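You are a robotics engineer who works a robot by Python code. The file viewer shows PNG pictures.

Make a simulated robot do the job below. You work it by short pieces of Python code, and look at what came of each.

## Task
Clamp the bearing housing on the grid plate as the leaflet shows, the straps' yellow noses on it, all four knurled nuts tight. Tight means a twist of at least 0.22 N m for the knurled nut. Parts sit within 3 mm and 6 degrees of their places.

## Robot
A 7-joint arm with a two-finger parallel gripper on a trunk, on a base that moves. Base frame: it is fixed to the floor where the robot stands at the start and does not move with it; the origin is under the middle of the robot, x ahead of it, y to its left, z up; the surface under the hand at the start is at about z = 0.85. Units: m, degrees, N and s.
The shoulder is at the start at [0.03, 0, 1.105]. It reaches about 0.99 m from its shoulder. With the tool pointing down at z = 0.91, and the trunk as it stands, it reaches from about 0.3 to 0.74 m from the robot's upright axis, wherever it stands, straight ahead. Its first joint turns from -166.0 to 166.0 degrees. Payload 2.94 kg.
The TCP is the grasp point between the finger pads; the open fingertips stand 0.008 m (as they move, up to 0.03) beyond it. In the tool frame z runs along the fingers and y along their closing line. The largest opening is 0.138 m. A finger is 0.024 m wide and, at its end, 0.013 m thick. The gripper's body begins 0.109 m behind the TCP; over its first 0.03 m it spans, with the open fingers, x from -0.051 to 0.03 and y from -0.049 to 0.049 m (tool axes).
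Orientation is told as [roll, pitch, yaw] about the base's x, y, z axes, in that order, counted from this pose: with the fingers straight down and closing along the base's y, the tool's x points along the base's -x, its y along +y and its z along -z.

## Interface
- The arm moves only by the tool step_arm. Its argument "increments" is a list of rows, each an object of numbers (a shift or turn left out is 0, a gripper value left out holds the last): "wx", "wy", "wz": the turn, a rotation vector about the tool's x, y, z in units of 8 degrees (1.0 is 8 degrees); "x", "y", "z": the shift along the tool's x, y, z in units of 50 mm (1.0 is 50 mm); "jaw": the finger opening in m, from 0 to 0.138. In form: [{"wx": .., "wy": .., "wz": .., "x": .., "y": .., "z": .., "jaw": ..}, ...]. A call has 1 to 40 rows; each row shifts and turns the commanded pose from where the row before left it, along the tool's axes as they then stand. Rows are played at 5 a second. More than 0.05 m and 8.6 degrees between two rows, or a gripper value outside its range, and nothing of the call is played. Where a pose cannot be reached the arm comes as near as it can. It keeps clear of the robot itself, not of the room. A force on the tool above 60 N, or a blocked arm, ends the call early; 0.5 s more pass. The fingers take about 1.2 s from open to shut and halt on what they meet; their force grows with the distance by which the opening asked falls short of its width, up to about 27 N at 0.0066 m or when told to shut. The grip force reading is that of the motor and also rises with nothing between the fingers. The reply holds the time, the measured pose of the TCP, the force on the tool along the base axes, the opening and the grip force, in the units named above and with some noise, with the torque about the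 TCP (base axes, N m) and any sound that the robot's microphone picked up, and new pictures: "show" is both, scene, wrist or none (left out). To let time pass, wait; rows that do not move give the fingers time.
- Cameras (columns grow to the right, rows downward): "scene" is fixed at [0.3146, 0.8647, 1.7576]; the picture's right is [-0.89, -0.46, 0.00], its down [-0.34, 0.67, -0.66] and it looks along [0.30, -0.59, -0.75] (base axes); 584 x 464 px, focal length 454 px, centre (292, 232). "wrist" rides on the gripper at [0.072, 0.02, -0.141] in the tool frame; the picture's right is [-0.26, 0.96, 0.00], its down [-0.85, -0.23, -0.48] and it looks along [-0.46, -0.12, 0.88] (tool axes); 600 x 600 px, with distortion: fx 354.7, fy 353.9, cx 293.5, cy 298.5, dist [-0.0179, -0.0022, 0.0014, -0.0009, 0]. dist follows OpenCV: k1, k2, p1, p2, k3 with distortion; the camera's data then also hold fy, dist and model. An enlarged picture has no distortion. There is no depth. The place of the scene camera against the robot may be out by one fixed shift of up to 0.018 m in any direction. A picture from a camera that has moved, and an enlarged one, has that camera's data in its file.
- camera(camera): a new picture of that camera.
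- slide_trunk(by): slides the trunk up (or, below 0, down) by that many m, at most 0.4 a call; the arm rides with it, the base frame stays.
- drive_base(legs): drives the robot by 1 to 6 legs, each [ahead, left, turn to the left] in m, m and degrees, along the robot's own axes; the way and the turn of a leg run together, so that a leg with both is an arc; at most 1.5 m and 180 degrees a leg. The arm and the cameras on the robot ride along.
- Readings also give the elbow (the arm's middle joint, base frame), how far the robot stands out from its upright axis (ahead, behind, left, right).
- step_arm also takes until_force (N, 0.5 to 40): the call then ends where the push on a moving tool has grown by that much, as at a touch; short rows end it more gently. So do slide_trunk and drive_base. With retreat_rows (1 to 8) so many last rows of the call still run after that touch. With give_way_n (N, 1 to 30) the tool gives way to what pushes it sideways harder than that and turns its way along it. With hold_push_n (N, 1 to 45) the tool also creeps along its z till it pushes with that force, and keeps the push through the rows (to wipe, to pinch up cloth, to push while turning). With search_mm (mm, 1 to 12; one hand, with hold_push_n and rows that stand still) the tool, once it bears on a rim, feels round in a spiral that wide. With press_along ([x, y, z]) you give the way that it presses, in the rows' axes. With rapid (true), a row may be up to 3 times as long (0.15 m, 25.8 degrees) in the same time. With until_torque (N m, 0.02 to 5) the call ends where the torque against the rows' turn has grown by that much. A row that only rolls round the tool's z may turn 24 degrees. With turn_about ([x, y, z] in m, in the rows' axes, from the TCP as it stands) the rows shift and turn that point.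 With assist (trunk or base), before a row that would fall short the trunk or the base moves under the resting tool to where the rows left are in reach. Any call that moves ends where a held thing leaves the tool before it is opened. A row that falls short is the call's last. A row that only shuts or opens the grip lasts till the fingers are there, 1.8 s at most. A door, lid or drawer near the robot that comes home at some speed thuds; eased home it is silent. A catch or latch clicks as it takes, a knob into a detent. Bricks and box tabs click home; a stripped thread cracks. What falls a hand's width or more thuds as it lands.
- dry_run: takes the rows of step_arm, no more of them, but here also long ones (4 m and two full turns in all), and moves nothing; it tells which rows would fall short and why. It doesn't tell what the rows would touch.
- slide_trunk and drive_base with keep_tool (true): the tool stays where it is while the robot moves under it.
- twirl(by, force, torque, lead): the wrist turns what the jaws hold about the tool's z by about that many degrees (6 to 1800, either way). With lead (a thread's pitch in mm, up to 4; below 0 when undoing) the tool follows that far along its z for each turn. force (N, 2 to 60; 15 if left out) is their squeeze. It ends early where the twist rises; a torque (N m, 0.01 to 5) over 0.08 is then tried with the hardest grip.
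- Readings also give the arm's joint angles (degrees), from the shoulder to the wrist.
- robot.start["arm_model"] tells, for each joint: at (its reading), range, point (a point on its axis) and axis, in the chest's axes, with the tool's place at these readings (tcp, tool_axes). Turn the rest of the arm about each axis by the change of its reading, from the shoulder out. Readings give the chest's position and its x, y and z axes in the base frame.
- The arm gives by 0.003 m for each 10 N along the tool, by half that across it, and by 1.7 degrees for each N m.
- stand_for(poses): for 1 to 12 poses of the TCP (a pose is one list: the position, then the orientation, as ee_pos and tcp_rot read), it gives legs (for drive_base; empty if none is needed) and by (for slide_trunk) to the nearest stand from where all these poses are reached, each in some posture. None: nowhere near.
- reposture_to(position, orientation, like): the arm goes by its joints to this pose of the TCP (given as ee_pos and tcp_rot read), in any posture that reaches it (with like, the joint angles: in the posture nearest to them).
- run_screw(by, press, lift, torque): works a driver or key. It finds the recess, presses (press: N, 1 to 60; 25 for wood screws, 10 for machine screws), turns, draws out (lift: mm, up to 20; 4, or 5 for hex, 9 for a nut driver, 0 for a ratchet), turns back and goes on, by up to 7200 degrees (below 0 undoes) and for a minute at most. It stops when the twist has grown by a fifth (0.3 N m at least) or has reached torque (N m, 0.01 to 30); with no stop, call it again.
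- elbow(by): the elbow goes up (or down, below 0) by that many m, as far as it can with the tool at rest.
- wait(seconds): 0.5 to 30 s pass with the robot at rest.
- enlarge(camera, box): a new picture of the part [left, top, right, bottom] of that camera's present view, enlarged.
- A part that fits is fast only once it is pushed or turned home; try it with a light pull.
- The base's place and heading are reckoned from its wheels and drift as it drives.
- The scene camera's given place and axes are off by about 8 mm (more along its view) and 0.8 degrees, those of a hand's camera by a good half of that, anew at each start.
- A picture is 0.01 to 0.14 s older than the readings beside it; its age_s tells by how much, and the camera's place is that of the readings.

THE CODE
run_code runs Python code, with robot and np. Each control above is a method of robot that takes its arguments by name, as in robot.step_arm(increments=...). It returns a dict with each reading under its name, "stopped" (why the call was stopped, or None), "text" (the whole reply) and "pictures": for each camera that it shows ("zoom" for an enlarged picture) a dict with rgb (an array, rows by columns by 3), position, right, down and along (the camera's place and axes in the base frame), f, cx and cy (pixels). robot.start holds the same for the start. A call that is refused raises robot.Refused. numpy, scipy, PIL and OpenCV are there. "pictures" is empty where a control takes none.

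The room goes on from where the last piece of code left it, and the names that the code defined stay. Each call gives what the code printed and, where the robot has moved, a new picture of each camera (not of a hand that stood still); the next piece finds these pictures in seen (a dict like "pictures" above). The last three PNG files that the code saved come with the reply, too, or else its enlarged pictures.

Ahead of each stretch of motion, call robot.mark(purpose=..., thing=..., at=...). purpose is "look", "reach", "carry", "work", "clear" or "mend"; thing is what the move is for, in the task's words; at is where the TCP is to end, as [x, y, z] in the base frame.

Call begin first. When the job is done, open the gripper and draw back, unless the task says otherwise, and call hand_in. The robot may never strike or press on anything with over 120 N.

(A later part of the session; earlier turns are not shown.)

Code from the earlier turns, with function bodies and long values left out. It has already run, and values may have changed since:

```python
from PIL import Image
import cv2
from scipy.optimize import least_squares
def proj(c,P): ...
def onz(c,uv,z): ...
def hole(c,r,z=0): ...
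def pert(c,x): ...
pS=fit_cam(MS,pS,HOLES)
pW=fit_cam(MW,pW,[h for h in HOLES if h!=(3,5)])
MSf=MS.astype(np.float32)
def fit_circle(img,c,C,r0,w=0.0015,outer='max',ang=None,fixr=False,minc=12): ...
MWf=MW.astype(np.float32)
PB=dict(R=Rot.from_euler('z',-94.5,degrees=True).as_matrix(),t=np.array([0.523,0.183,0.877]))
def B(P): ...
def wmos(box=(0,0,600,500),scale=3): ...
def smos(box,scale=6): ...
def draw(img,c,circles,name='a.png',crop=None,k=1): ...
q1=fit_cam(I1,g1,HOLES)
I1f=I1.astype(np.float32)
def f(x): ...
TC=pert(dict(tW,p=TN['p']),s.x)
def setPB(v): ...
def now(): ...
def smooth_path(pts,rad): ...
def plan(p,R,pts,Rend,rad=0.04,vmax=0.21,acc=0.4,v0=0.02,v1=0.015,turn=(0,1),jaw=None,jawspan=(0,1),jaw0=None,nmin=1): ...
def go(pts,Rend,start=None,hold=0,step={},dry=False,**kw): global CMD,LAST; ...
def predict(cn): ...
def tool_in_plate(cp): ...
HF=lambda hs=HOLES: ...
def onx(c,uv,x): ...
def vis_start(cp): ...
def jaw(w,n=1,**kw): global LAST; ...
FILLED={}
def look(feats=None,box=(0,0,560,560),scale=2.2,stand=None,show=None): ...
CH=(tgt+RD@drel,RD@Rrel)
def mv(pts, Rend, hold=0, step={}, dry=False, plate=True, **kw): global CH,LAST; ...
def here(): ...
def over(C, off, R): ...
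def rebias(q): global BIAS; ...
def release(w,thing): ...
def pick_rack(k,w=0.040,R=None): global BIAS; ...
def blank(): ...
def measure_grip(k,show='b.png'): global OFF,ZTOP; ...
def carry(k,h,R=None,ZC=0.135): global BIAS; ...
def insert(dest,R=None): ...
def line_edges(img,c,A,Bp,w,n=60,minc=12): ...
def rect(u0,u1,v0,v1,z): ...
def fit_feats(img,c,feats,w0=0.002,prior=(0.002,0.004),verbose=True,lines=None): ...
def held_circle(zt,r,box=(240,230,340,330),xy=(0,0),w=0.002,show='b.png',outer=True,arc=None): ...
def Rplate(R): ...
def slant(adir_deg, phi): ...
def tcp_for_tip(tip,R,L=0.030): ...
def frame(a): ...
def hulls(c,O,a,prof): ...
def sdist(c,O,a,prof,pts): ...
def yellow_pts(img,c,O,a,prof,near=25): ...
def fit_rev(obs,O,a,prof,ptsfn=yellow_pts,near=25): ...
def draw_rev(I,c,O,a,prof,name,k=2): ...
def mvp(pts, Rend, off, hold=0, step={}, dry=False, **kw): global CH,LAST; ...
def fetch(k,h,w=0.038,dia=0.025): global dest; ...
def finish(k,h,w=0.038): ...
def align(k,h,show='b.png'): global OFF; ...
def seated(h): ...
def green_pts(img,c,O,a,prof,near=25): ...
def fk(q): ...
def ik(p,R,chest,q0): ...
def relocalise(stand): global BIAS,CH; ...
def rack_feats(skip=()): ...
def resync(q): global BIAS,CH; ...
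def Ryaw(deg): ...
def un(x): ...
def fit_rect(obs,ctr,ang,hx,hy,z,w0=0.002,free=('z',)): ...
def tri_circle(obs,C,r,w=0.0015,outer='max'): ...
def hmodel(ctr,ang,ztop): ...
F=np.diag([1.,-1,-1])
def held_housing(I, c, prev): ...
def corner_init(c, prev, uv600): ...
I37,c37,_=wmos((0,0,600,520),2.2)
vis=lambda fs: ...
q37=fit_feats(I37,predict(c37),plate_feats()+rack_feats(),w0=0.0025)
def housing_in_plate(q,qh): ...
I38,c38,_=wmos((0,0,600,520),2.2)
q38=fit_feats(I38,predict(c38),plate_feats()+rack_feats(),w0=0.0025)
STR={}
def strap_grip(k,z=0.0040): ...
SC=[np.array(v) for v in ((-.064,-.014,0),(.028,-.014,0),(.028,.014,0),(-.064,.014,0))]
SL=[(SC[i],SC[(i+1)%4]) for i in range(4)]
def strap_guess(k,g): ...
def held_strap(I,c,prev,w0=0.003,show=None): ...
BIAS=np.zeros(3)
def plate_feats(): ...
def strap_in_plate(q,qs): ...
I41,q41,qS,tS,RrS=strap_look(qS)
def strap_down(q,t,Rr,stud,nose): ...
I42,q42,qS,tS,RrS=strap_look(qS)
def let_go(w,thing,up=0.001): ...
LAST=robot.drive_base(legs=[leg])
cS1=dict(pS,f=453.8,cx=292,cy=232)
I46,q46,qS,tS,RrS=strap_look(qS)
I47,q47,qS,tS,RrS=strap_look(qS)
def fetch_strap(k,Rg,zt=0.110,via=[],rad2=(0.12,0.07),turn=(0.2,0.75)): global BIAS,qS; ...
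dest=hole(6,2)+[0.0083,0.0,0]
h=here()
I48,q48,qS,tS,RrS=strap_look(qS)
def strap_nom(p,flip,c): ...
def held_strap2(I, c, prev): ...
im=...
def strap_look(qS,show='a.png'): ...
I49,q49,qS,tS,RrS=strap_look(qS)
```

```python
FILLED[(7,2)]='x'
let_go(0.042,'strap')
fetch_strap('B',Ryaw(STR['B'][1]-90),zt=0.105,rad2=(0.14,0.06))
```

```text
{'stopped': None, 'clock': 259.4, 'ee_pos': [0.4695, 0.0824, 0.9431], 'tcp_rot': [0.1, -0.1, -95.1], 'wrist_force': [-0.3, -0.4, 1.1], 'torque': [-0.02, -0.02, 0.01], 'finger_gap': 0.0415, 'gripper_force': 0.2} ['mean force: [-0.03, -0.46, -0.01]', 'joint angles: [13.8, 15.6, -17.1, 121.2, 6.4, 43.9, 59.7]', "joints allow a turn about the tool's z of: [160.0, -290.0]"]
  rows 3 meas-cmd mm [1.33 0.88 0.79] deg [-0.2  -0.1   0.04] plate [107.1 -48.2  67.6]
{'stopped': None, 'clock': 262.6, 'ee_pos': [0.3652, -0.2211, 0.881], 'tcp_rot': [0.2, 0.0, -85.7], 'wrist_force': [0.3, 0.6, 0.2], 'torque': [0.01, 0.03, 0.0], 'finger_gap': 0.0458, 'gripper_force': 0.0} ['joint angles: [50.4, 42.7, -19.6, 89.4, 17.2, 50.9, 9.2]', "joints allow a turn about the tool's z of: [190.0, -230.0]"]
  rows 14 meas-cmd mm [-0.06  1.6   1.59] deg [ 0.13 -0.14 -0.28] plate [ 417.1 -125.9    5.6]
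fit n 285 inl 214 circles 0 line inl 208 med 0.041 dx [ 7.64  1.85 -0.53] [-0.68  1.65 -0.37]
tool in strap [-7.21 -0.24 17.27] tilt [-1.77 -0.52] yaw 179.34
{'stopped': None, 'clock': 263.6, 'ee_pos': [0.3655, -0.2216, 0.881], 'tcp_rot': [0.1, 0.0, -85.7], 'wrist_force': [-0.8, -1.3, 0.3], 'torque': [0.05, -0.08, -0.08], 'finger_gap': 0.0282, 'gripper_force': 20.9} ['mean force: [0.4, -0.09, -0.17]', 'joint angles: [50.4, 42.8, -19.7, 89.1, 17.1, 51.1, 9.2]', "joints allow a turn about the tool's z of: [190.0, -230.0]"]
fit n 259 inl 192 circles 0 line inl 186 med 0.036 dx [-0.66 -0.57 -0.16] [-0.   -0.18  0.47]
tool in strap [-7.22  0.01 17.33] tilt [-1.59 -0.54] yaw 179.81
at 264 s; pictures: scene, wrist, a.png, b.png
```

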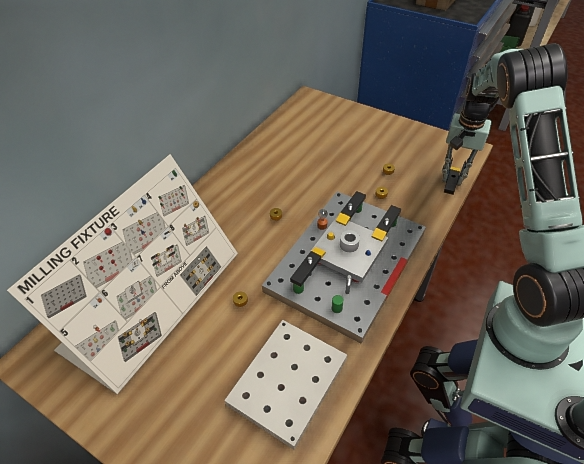

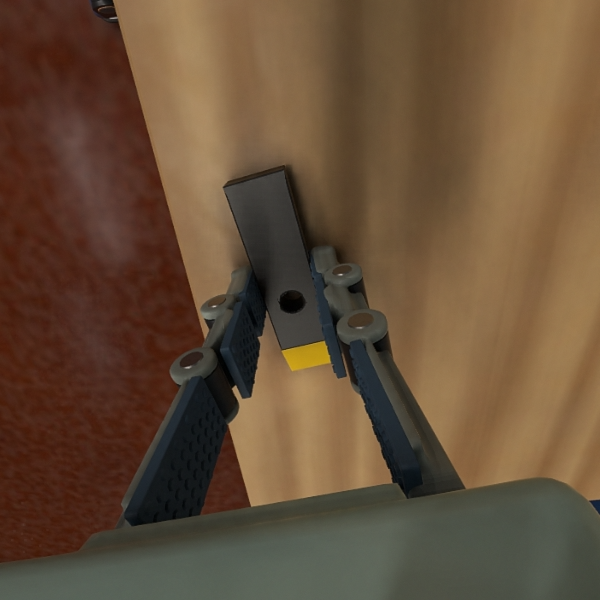

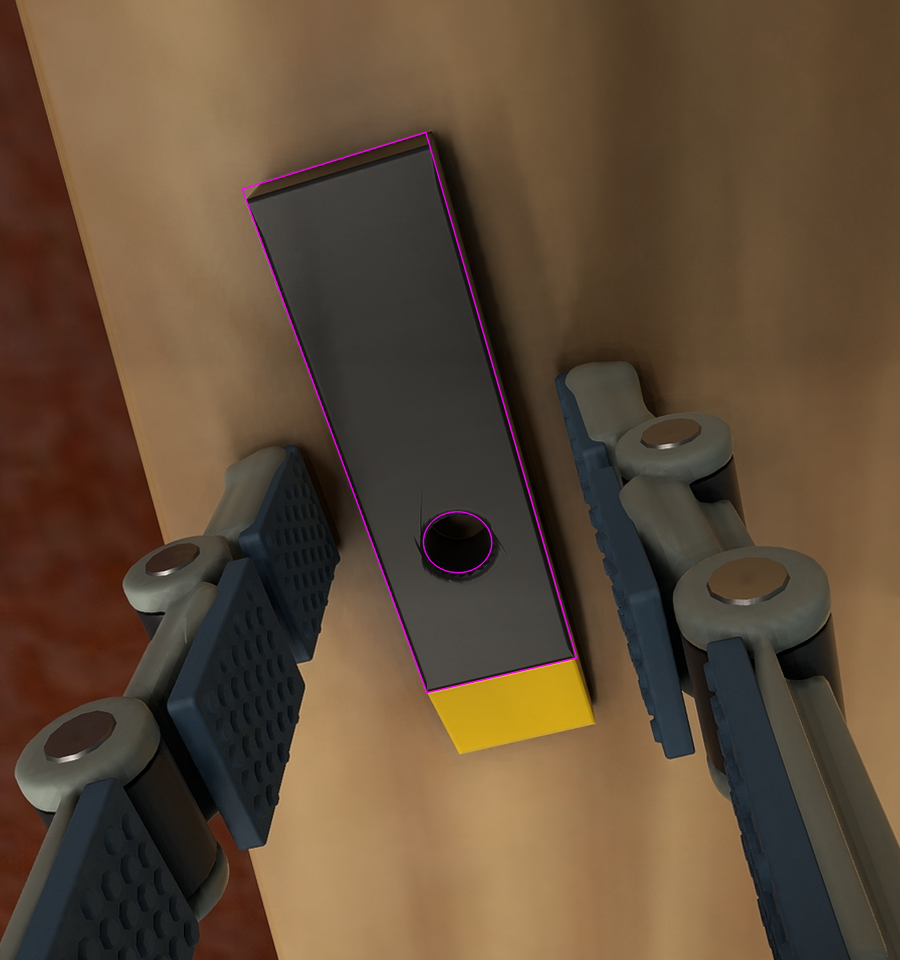

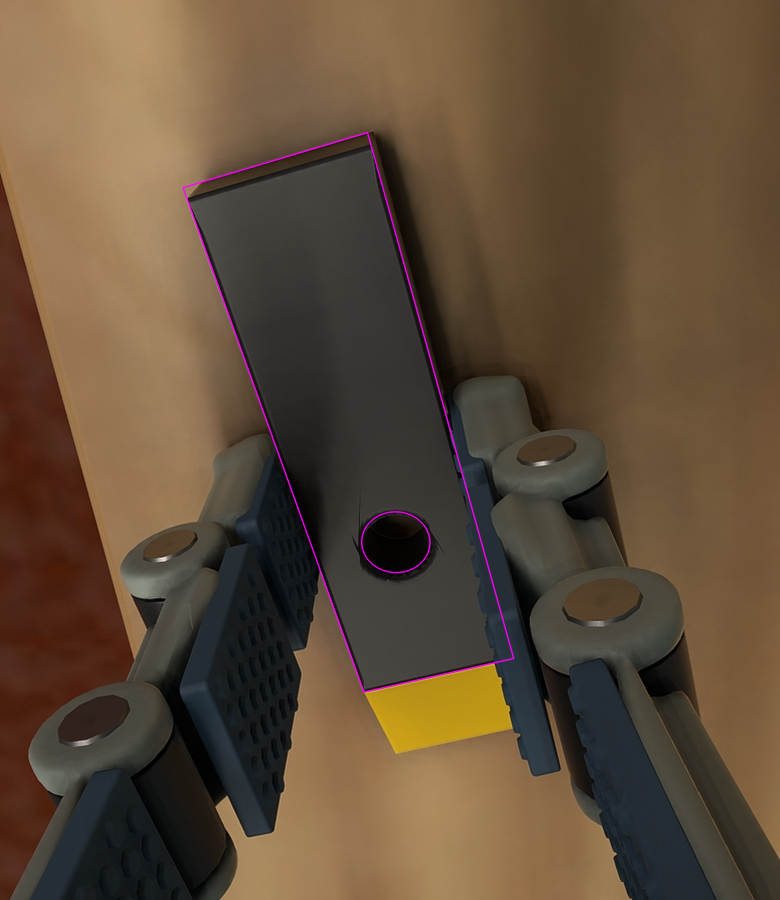

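```python
I,c,_=wmos((160,120,420,420),3)
qS=held_strap2(I,c,strap_nom([-.009,0.0002,.0183],True,c))
p,R=tool_in_plate(qS)
dest=hole(2,2)+[p[0],0.0002,0]
robot.mark(purpose='carry',thing='strap',at=B(dest+[0,0,0.068]).tolist())
h=here()
mv([[h[0],h[1],0.045],[0.28,-0.106,0.108],dest+[0,0,0.108],dest+[0,0,0.0985]],Ryaw(-90),rad=[(0.03,0.05),0.07,(0.03,0.008)],vmax=0.2,acc=0.25,v0=0.012,v1=0.01,turn=(0.1,0.9),hold=2)
I50,q50,qS,tS,RrS=strap_look(qS)
```

```text
tool in strap [-9.22  0.03 18.54] tilt [-0. -0.] yaw -180.0 med 0.035 [59, 54, 38, 60]
{'stopped': None, 'clock': 267.9, 'ee_pos': [0.4878, 0.2988, 0.9764], 'tcp_rot': [-0.2, -0.2, -95.0], 'wrist_force': [-0.1, -0.7, -3.3], 'torque': [-0.02, 0.01, 0.0], 'finger_gap': 0.0282, 'gripper_force': 21.0} ['mean force: [-0.47, -0.18, -3.57]', 'joint angles: [-7.7, 7.5, -3.9, 124.7, 0.6, 48.0, 98.1]', "joints allow a turn about the tool's z of: [70.0, -280.0]"]
  rows 21 meas-cmd mm [1.34 0.79 2.27] deg [-0.07  0.18  0.01] plate [-110.1  -48.5  100.8]
tool in strap [-9.24 -0.02 18.54] tilt [ 0. -0.] yaw -180.0 med 0.042 [58, 54, 39, 60]
fit n 928 inl 716 circles 14 line inl 197 med 0.053 dx [-0.14 -1.31 -0.87] [-0.06  0.01  0.02]
tool [-110.29  -49.96   99.9 ] [ 0.07 -0.23] cmd [-109.22  -49.8    98.5 ]
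strap hole top [-101.03  -50.01   81.37] yaw 0.03 normal tilt [-0.07  0.23]
at 268 s; pictures: scene, wrist, a.png
```

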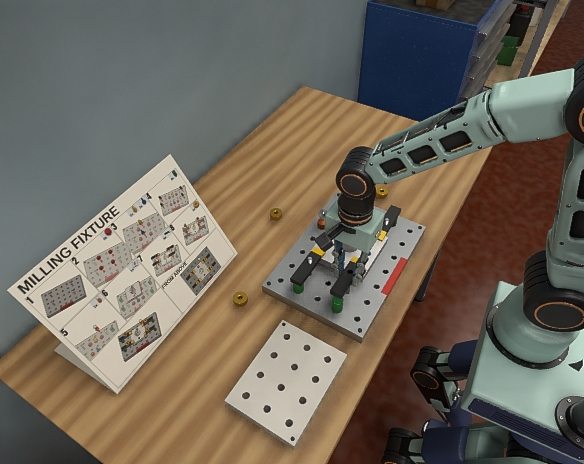

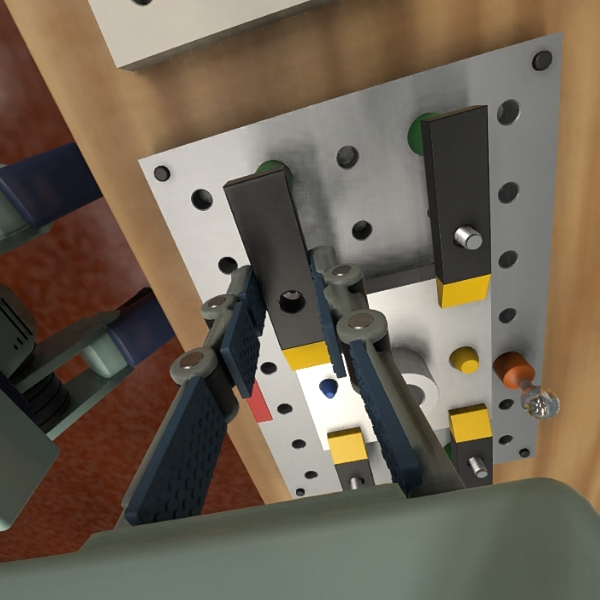

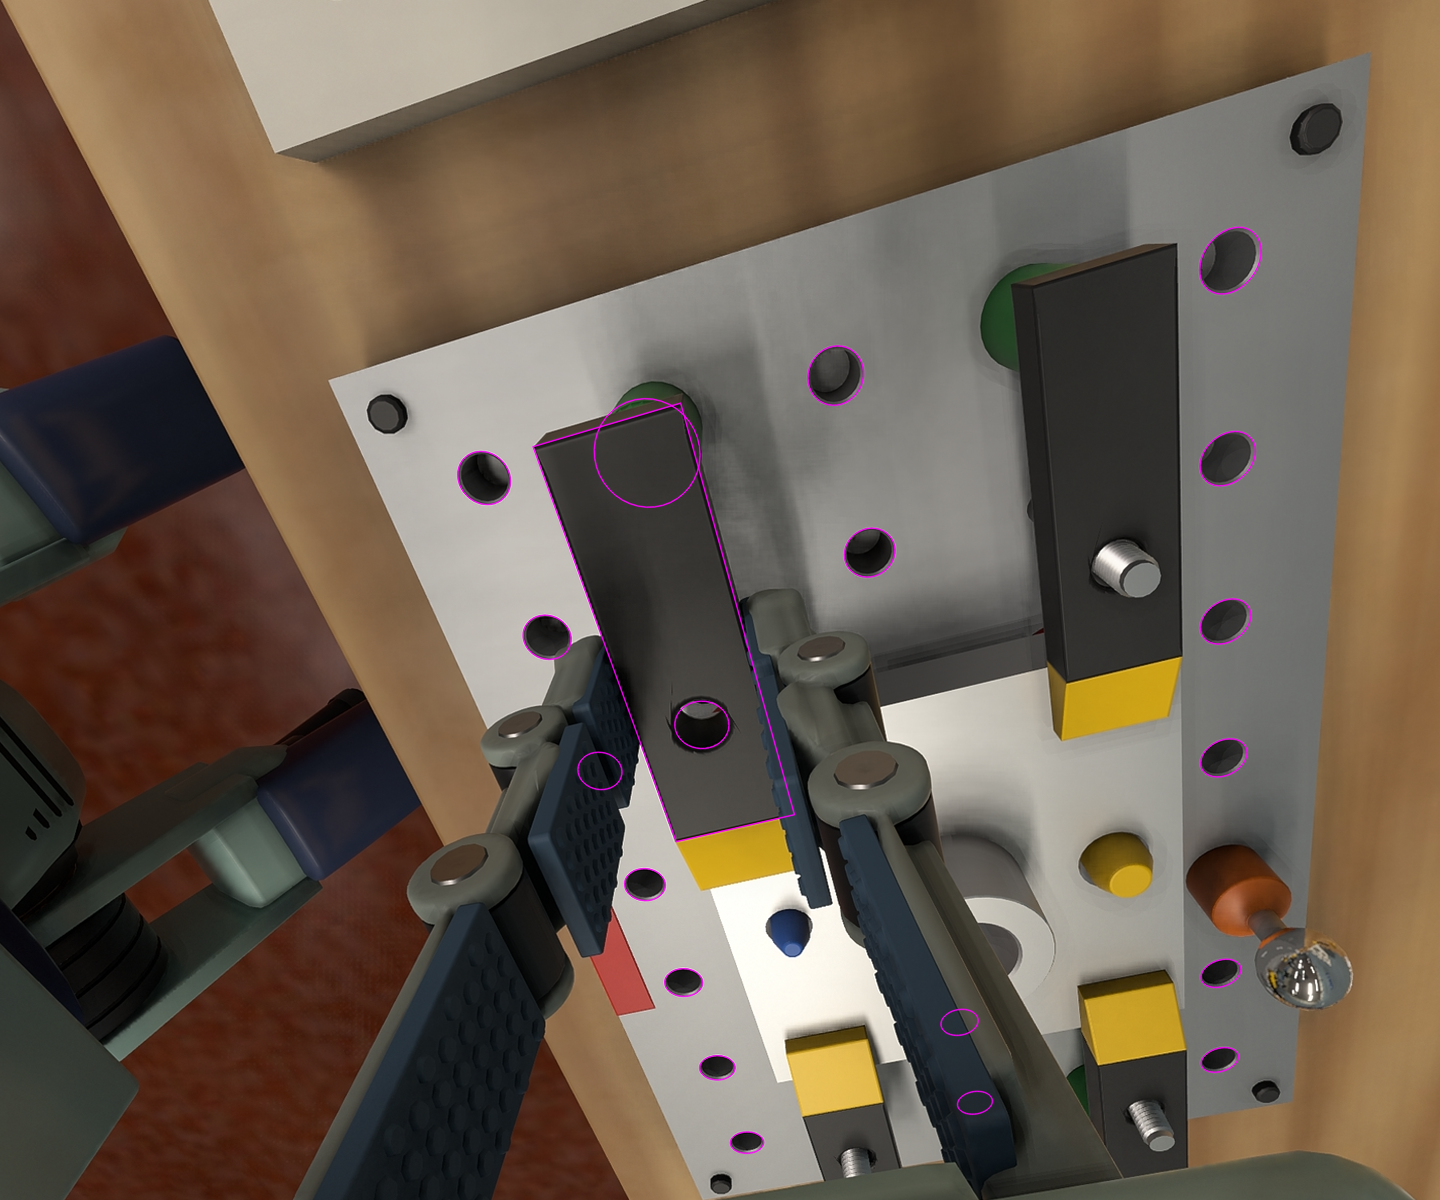

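```python
strap_down(q50,tS+[0.0003,0,-0.0005],RrS,hole(2,2),0)
I51,q51,qS,tS,RrS=strap_look(qS)
NUT={'n1':(.3618,.0501),'n2':(.2589,.0260),'n3':(.0356,.2357),'n4':(-.2348,.1574)}
tl=[]
for k,(u,v) in NUT.items():
    uv=proj(cS1,np.array([u,v,-0.016])); Iz,cz=smos((int(uv[0])-16,int(uv[1])-16,int(uv[0])+16,int(uv[1])+16),12)
    tl.append(cv2.resize(Iz,(384,384)))
Image.fromarray(np.hstack(tl)).save('b.png')
```

```text
{'stopped': None, 'clock': 269.9, 'ee_pos': [0.4871, 0.2992, 0.9447], 'tcp_rot': [-0.1, -0.2, -95.1], 'wrist_force': [-1.2, 0.6, 2.3], 'torque': [0.0, -0.04, -0.02], 'finger_gap': 0.0282, 'gripper_force': 20.8} ['mean force: [-0.28, 0.15, 1.73]', 'joint angles: [-7.6, 11.0, -4.0, 126.7, 1.0, 42.5, 97.6]', "joints allow a turn about the tool's z of: [80.0, -330.0]"]
  rows 9 meas-cmd mm [1.26 1.82 4.49] deg [-0.03  0.18  0.02] plate [-110.4  -48.7   70.3]
tool in strap [-9.3   0.06 18.69] tilt [ 0. -0.] yaw -180.0 med 0.042 [57, 54, 41, 60]
fit n 822 inl 677 circles 13 line inl 158 med 0.045 dx [ 0.87 -0.97 -1.73] [ 0.06 -0.05  0.03]
tool [-109.42  -49.47   68.63] [ 0.1  -0.12] cmd [-109.56  -49.95   67.23]
strap hole top [-100.08  -49.56   49.95] yaw 0.02 normal tilt [-0.1   0.12]
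at 270 s; pictures: scene, wrist, a.png, b.png
```

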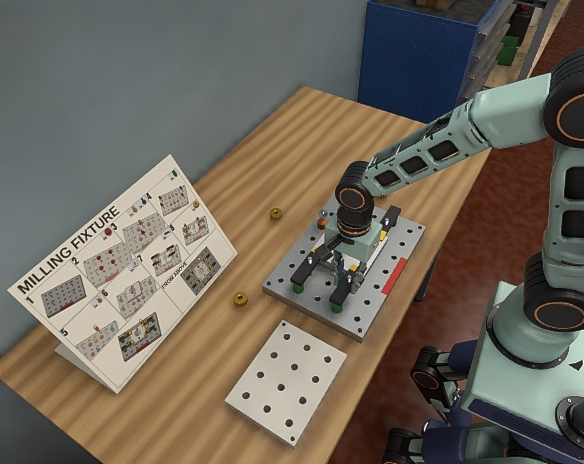

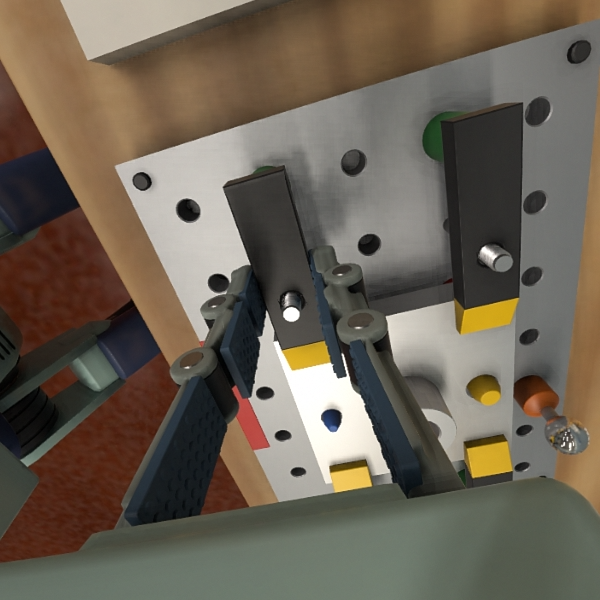

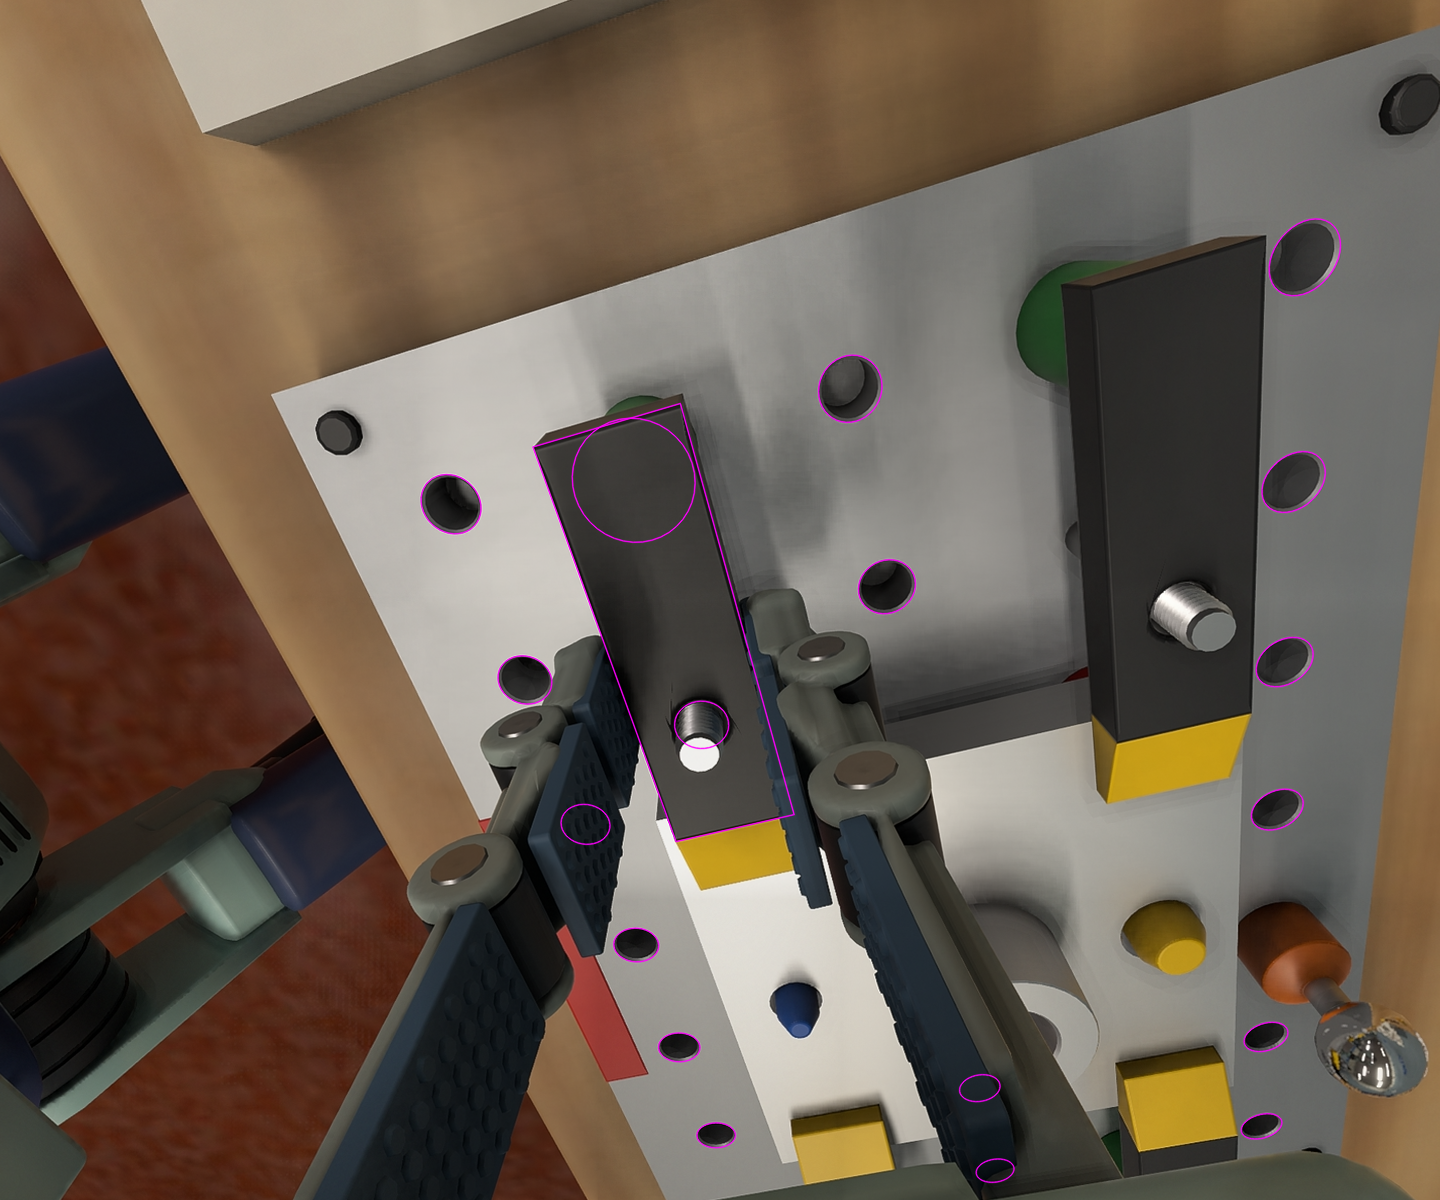

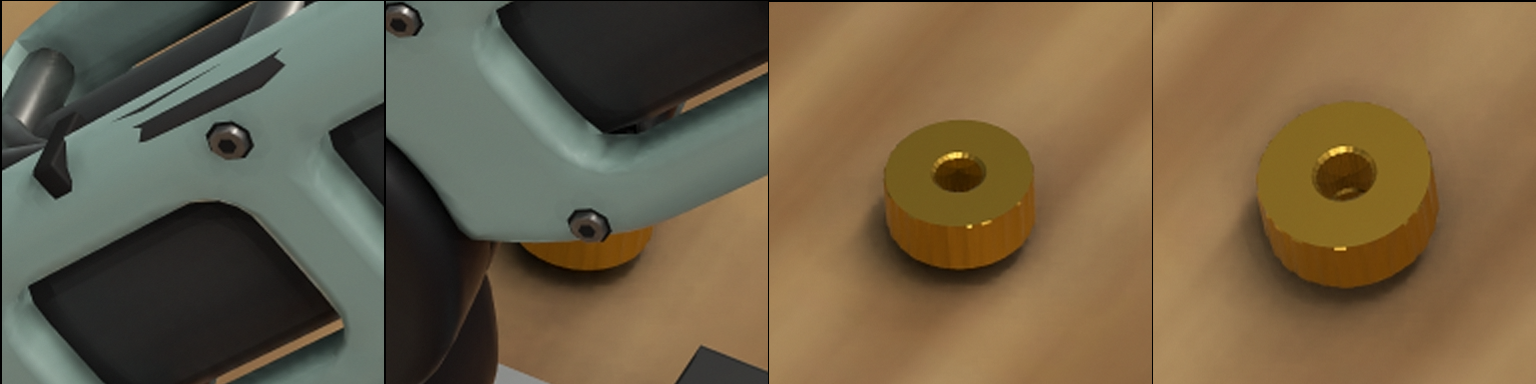

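```python
f32=lambda I:I.astype(np.float32)
NV={'n1':[(I41,q41),(I48,q48),(MWf,pW),(MSf,pS)],'n2':[(I41,q41),(I42,q42),(I48,q48),(MWf,pW),(MSf,pS)],'n3':[(I46,q46),(I47,q47),(I37,q37),(I38,q38),(MSf,pS)],'n4':[(I1f,q1),(MSf,pS)]}
for k,obs in NV.items():
    u,v=NUT[k]; obs=[(f32(I_),c_) for I_,c_ in obs]
    a=tri_circle(obs,np.array([u,v,-0.008]),0.017,0.0015); b=tri_circle(obs,a,0.0062,0.0012,outer=True)
    NUT[k]=tuple(a[:2])
r=robot.enlarge(camera='scene',box=[170,190,215,250]); a_=r['pictures']['zoom']['rgb']
r=robot.enlarge(camera='scene',box=[110,305,170,365]); b_=r['pictures']['zoom']['rgb']
Image.fromarray(np.hstack([cv2.resize(a_,(600,800)),cv2.resize(b_,(800,800))])).save('a.png')
tl=[]
for k,(I_,c_) in (('n1',(I41,q41)),('n3',(I38,q38)),('n3',(I47,q47)),('n1',(I49,q49))):
    uv=proj(c_,np.r_[NUT[k],-0.016]).astype(int); pad=cv2.copyMakeBorder(I_,100,100,100,100,0)
    im=draw(pad,dict(c_,cx=c_['cx']+100,cy=c_['cy']+100),[(np.r_[NUT[k],z_],r_) for z_,r_ in ((-.008,.017),(-.024,.017),(-.028,.011))],None,crop=(uv[0]+20,uv[1]+20,uv[0]+180,uv[1]+180),k=2.5); tl.append(im)
Image.fromarray(np.hstack(tl)).save('b.png')
```

```text
circle [361.69  50.08  -8.01] [np.float64(16.63), np.float64(16.63), np.float64(16.59), np.float64(16.71)] 0.01
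circle [361.63  50.08  -7.92] [np.float64(6.28), np.float64(6.33), np.float64(6.26), np.float64(6.23)] 0.02
circle [258.87  25.99  -8.08] [np.float64(16.61), np.float64(16.61), np.float64(16.6), np.float64(16.59), np.float64(16.61)] 0.02
circle [258.86  26.    -8.02] [np.float64(6.22), np.float64(6.25), np.float64(6.26), np.float64(6.29), np.float64(6.21)] 0.05
circle [ 35.57 235.67  -7.99] [np.float64(16.62), np.float64(16.64), np.float64(16.56), np.float64(16.67), np.float64(16.63)] 0.05
circle [ 35.72 235.79  -7.98] [np.float64(6.28), np.float64(6.27), np.float64(6.27), np.float64(6.28), np.float64(6.28)] 0.05
circle [-234.78  157.47   -8.23] [np.float64(16.69), np.float64(16.67)] 0.01
circle [-234.73  157.32   -7.95] [np.float64(6.29), np.float64(6.23)] 0.01
at 270 s; pictures: a.png, b.png
```

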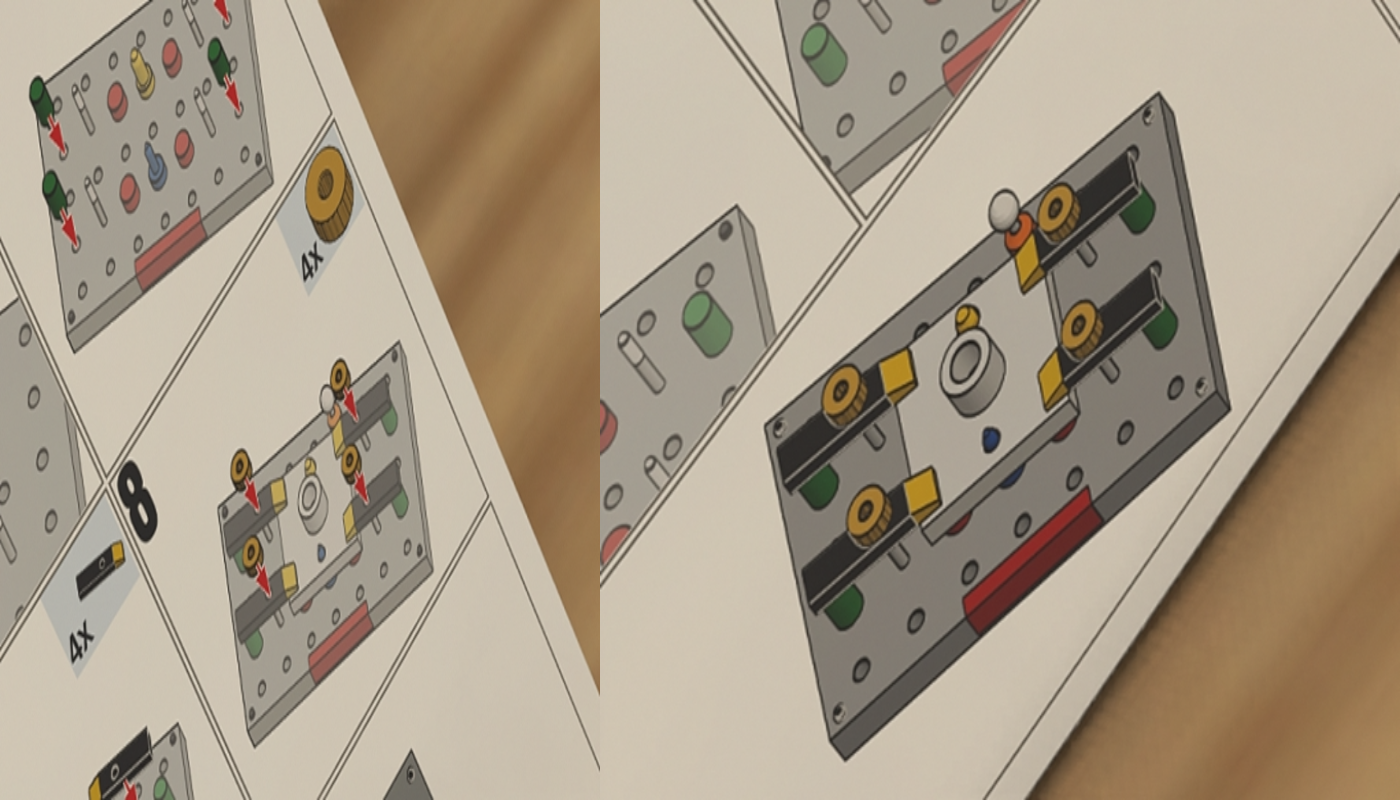

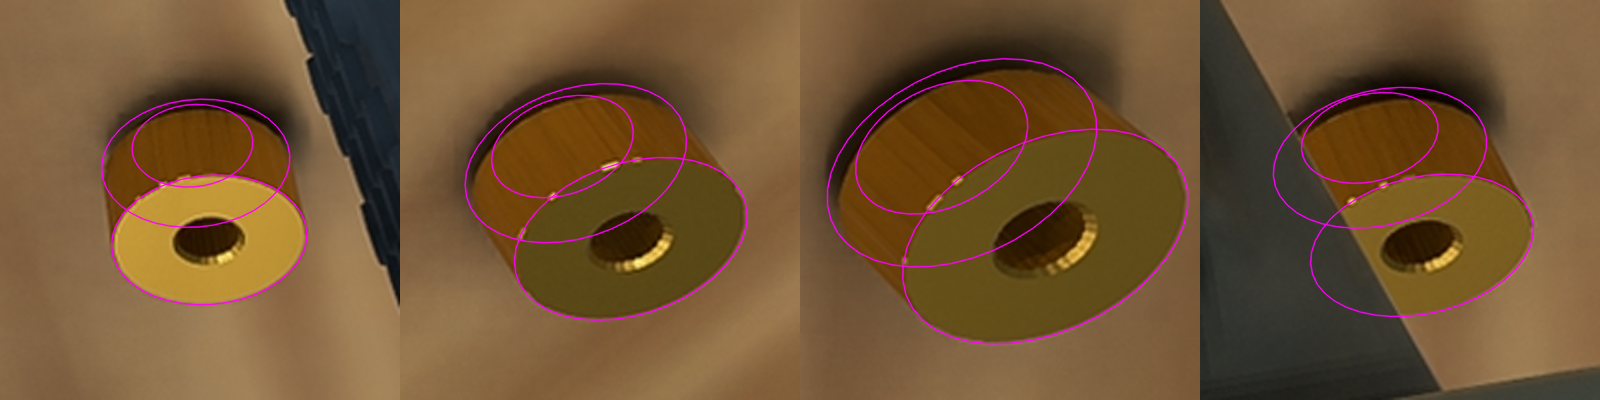

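```python
FILLED[(1,2)]='x'
def nut_in_tool(zt,box=(225,215,355,345),xy=(0,0),show='b.png',w=0.002):
    Iz,cz,_=wmos(box,6); If=Iz.astype(np.float32)
    tz=dict(cz,p=F@TC['p'],R=F@TC['R']); C=F@np.array([*xy,zt])
    for it in range(2):
        a=fit_circle(If,tz,C,0.01662,w,outer='max',minc=8); 
        k=0.01662/a[1]; C=tz['p']+(a[0]-tz['p'])*k; w=0.001
    b=fit_circle(If,tz,C,0.00627,0.0008,outer=True,minc=6)
    if show: draw(Iz,tz,[(C,0.01662),(C,0.00627),(C-[0,0,0.014],0.017)],show,k=1.3)
    print('nut top in tool',np.round(F@C*1e3,2),'res',round(a[2],3),a[3],'| bore',np.round(F@b[0]*1e3,2),round(b[1]*1e3,2))
    return F@C
def reach_nut(k,deg,zt=0.110,rad2=(0.10,0.06),turn=(0.12,0.9),via=[]):
    global BIAS
    g=np.r_[NUT[k],0.0075]; h=here()
    robot.mark(purpose='reach',thing='knurled nut',at=B(g).tolist()); BIAS=np.zeros(3)
    mv([[h[0],h[1],zt]]+via+[[g[0],g[1],zt],g],Ryaw(deg),rad=[(0.014,0.035)]+[0.06]*len(via)+[rad2],turn=turn,jaw=0.050,jawspan=(0.3,1),hold=2)
    return nut_in_tool(0.0155)
let_go(0.042,'strap')
Cn=reach_nut('n4',10)
```

```text
{'stopped': None, 'clock': 271.5, 'ee_pos': [0.4874, 0.2983, 0.9448], 'tcp_rot': [-0.2, -0.2, -95.0], 'wrist_force': [-0.4, 0.1, -0.1], 'torque': [-0.02, 0.03, -0.03], 'finger_gap': 0.0416, 'gripper_force': 0.1} ['mean force: [-0.15, -0.16, -0.06]', 'joint angles: [-7.5, 11.0, -4.0, 126.8, 1.0, 42.4, 97.5]', "joints allow a turn about the tool's z of: [80.0, -330.0]"]
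  rows 3 meas-cmd mm [0.1  0.06 1.48] deg [-0.08  0.25  0.11] plate [-108.6  -49.7   68.3]
{'stopped': None, 'clock': 276.0, 'ee_pos': [0.7039, 0.4053, 0.8835], 'tcp_rot': [0.1, 0.2, 4.8], 'wrist_force': [0.0, 0.3, 0.0], 'torque': [-0.03, -0.01, 0.01], 'finger_gap': 0.0496, 'gripper_force': 0.0} ['mean force: [0.76, 0.02, -0.24]', 'joint angles: [-4.5, 47.7, 13.6, 77.7, -12.0, 56.3, 15.3]', "joints allow a turn about the tool's z of: [190.0, -210.0]"]
  rows 22 meas-cmd mm [-2.73  1.2   1.29] deg [-0.06  0.25 -0.06] plate [-235.7  154.6    8.8]
nut top in tool [-0.42 -0.21 15.25] res 0.052 48 | bore [-0.37 -0.23 15.25] 6.28
at 276 s; pictures: scene, wrist, b.png
```

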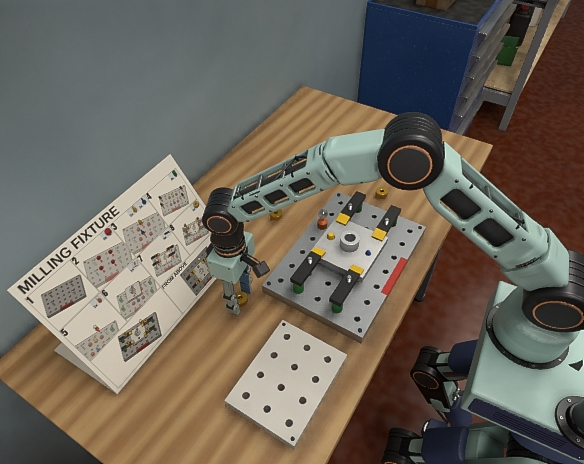

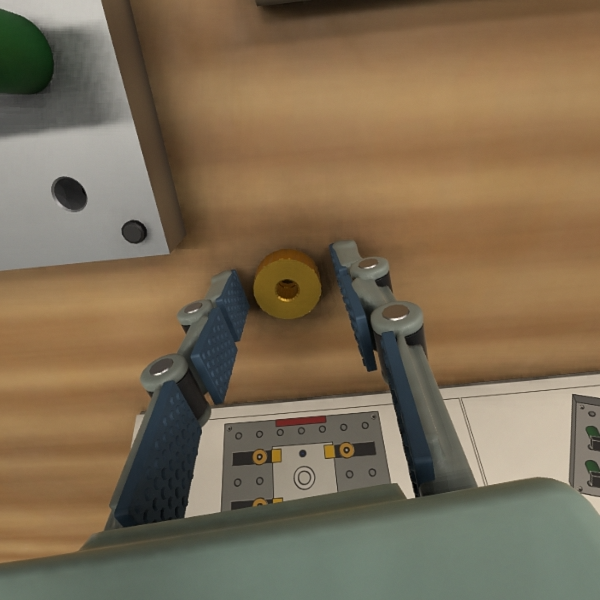

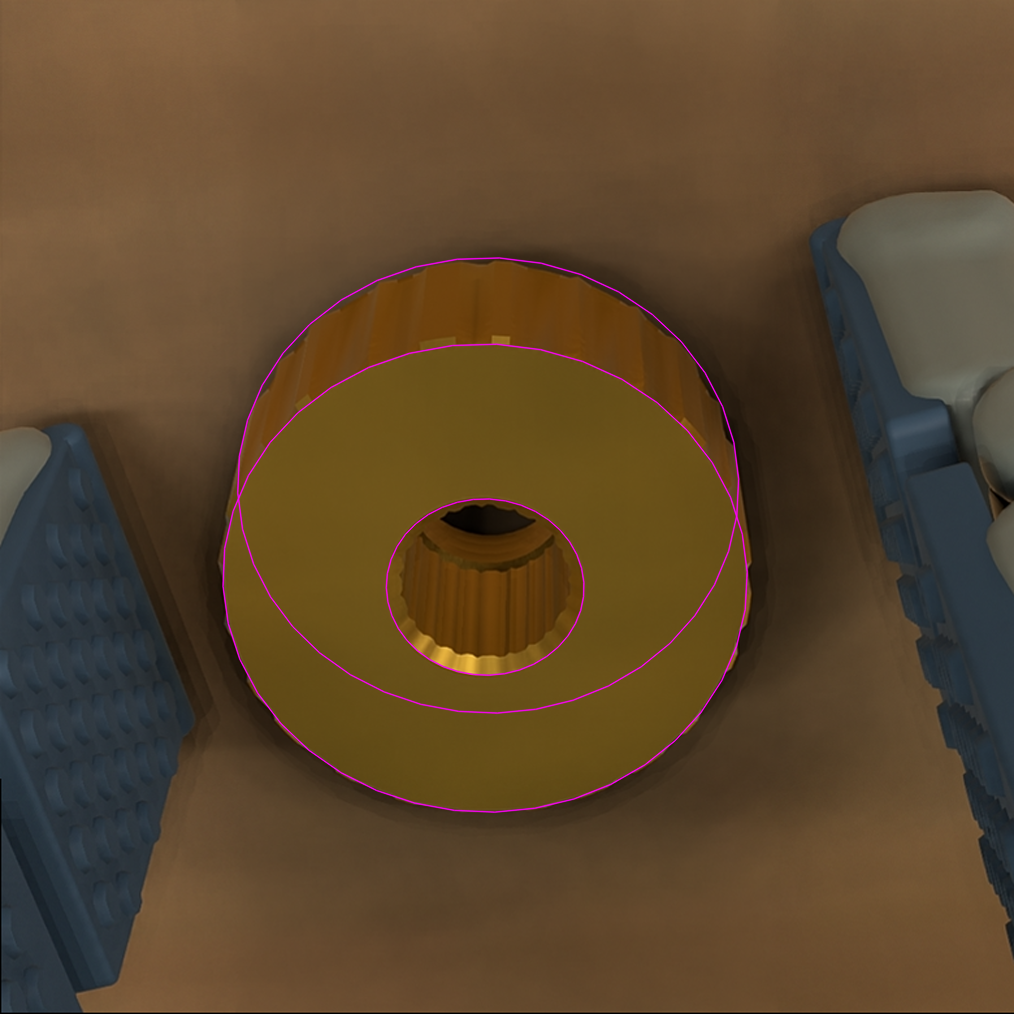

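```python
def grip_nut(Cn,w=0.0297):
    d=PB['R'].T@CH[1]@np.array([Cn[0],0,0])
    mv([here()+d+[0,0,1e-5]],CH[1],jaw=w,hold=3)
    return nut_in_tool(Cn[2])
Cn=grip_nut(Cn)
```

```text
{'stopped': None, 'clock': 277.4, 'ee_pos': [0.7045, 0.4045, 0.8842], 'tcp_rot': [0.1, 0.2, 4.8], 'wrist_force': [-0.4, 0.2, 0.1], 'torque': [-0.02, 0.01, 0.01], 'finger_gap': 0.0329, 'gripper_force': 10.9} ['mean force: [-0.02, -0.31, -0.09]', 'joint angles: [-4.4, 47.7, 13.6, 77.6, -12.0, 56.4, 15.2]', "joints allow a turn about the tool's z of: [190.0, -210.0]"]
  rows 4 meas-cmd mm [-0.15  0.61  3.17] deg [ 0.    0.25 -0.15] plate [-235.4  157.7   10.7]
nut top in tool [ 0.11 -0.04 15.42] res 0.046 48 | bore [ 0.15 -0.08 15.42] 6.29
at 277 s; pictures: scene, wrist, b.png
```

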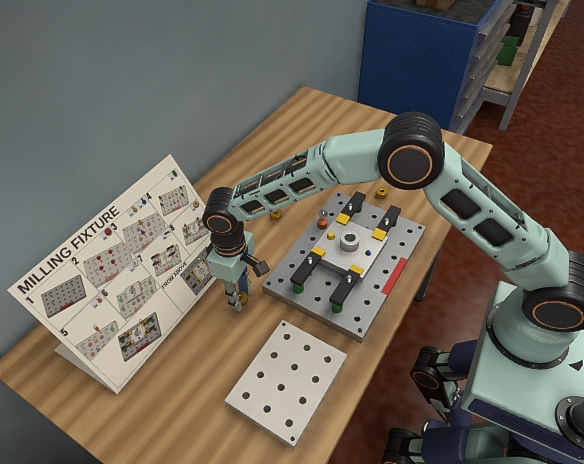

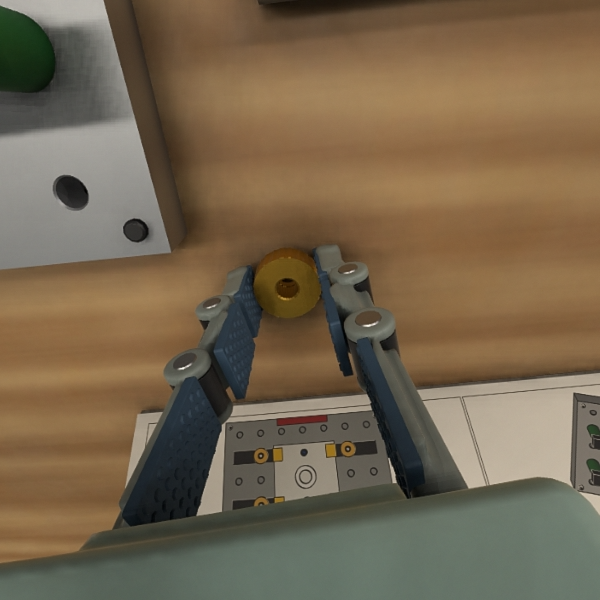

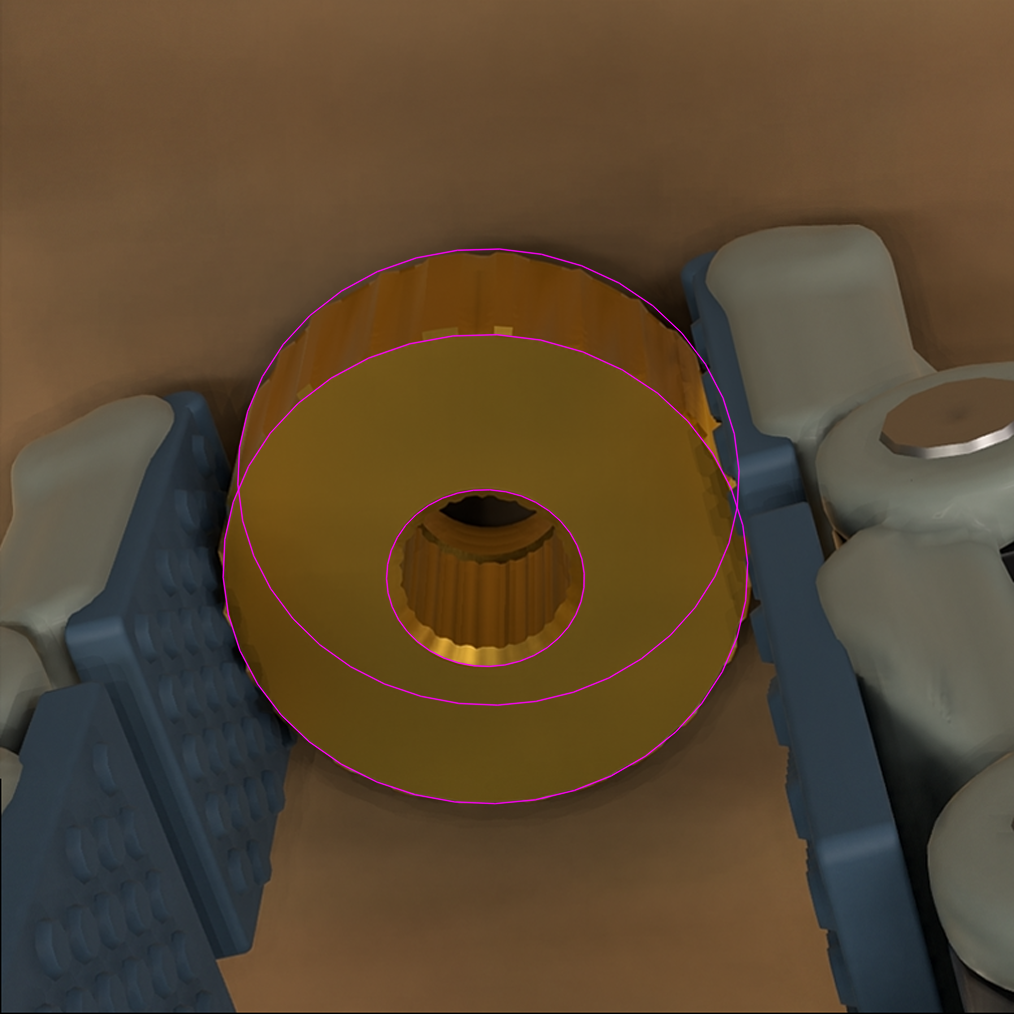

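```python
def nut_look(Cn,stud,show='a.png'):
    I,c,_=wmos((0,0,600,500),2.4)
    q=fit_feats(I,predict(c),plate_feats()+rack_feats(),w0=0.0025)
    p,R=tool_in_plate(q); Cn=nut_in_tool(Cn[2],xy=Cn[:2])
    top=p+R@Cn; bot=p+R@(Cn+[0,0,0.020])
    print('tool',np.round(p*1e3,2),'tilt',np.round(np.degrees(R[:2,2]),2),'cmd',np.round(here()*1e3,2),'| nut underside - stud',np.round((bot-stud)*1e3,2))
    if show: draw(I,q,[f[:2] for f in plate_feats()+rack_feats() if (np.array(f[0])-q['p'])@q['R'][:,2]>0.05],show)
    return I,q,Cn,bot
stud=hole(2,4)
robot.mark(purpose='carry',thing='knurled nut',at=B(stud+[0,0,0.096]).tolist())
h=here()
mv([[h[0],h[1],0.05],[-0.19,0.121,0.108],stud+[0,0,0.108],stud+[0,0,0.1005]],Ryaw(120),rad=[(0.035,0.03),(0.035,0.04),(0.025,0.007)],vmax=0.16,acc=0.25,v0=0.012,v1=0.008,turn=(0.03,0.95),hold=3)
I52,q52,Cn,bot=nut_look(Cn,stud); print(LAST['joint angles'])
```

```text
{'stopped': None, 'clock': 281.9, 'ee_pos': [0.5858, 0.2809, 0.9781], 'tcp_rot': [-0.2, -0.1, 115.1], 'wrist_force': [-0.4, 0.9, -1.5], 'torque': [-0.01, -0.01, 0.0], 'finger_gap': 0.0329, 'gripper_force': 10.7} ['mean force: [-0.21, -0.21, -1.0]', 'joint angles: [33.2, 25.8, 42.6, 106.0, -20.8, 56.0, -97.0]', "joints allow a turn about the tool's z of: [340.0, -110.0]"]
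  rows 22 meas-cmd mm [-0.53 -1.03  1.53] deg [-0.09 -0.22 -0.  ] plate [-98.9  49.6 102. ]
fit n 1024 inl 615 circles 9 line inl 155 med 0.103 dx [-0.63  0.84 -0.81] [-0.14  0.08  0.07]
nut top in tool [-0.   -0.1  15.67] res 0.024 48 | bore [ 0.04 -0.12 15.67] 6.29
tool [-99.75  49.96 101.37] tilt [-0.01  0.09] cmd [-100.    50.   100.5] | nut underside - stud [ 0.2  0.1 65.7]
[33.2, 25.8, 42.6, 106.0, -20.8, 56.0, -97.0]
at 282 s; pictures: scene, wrist, b.png, a.png
```

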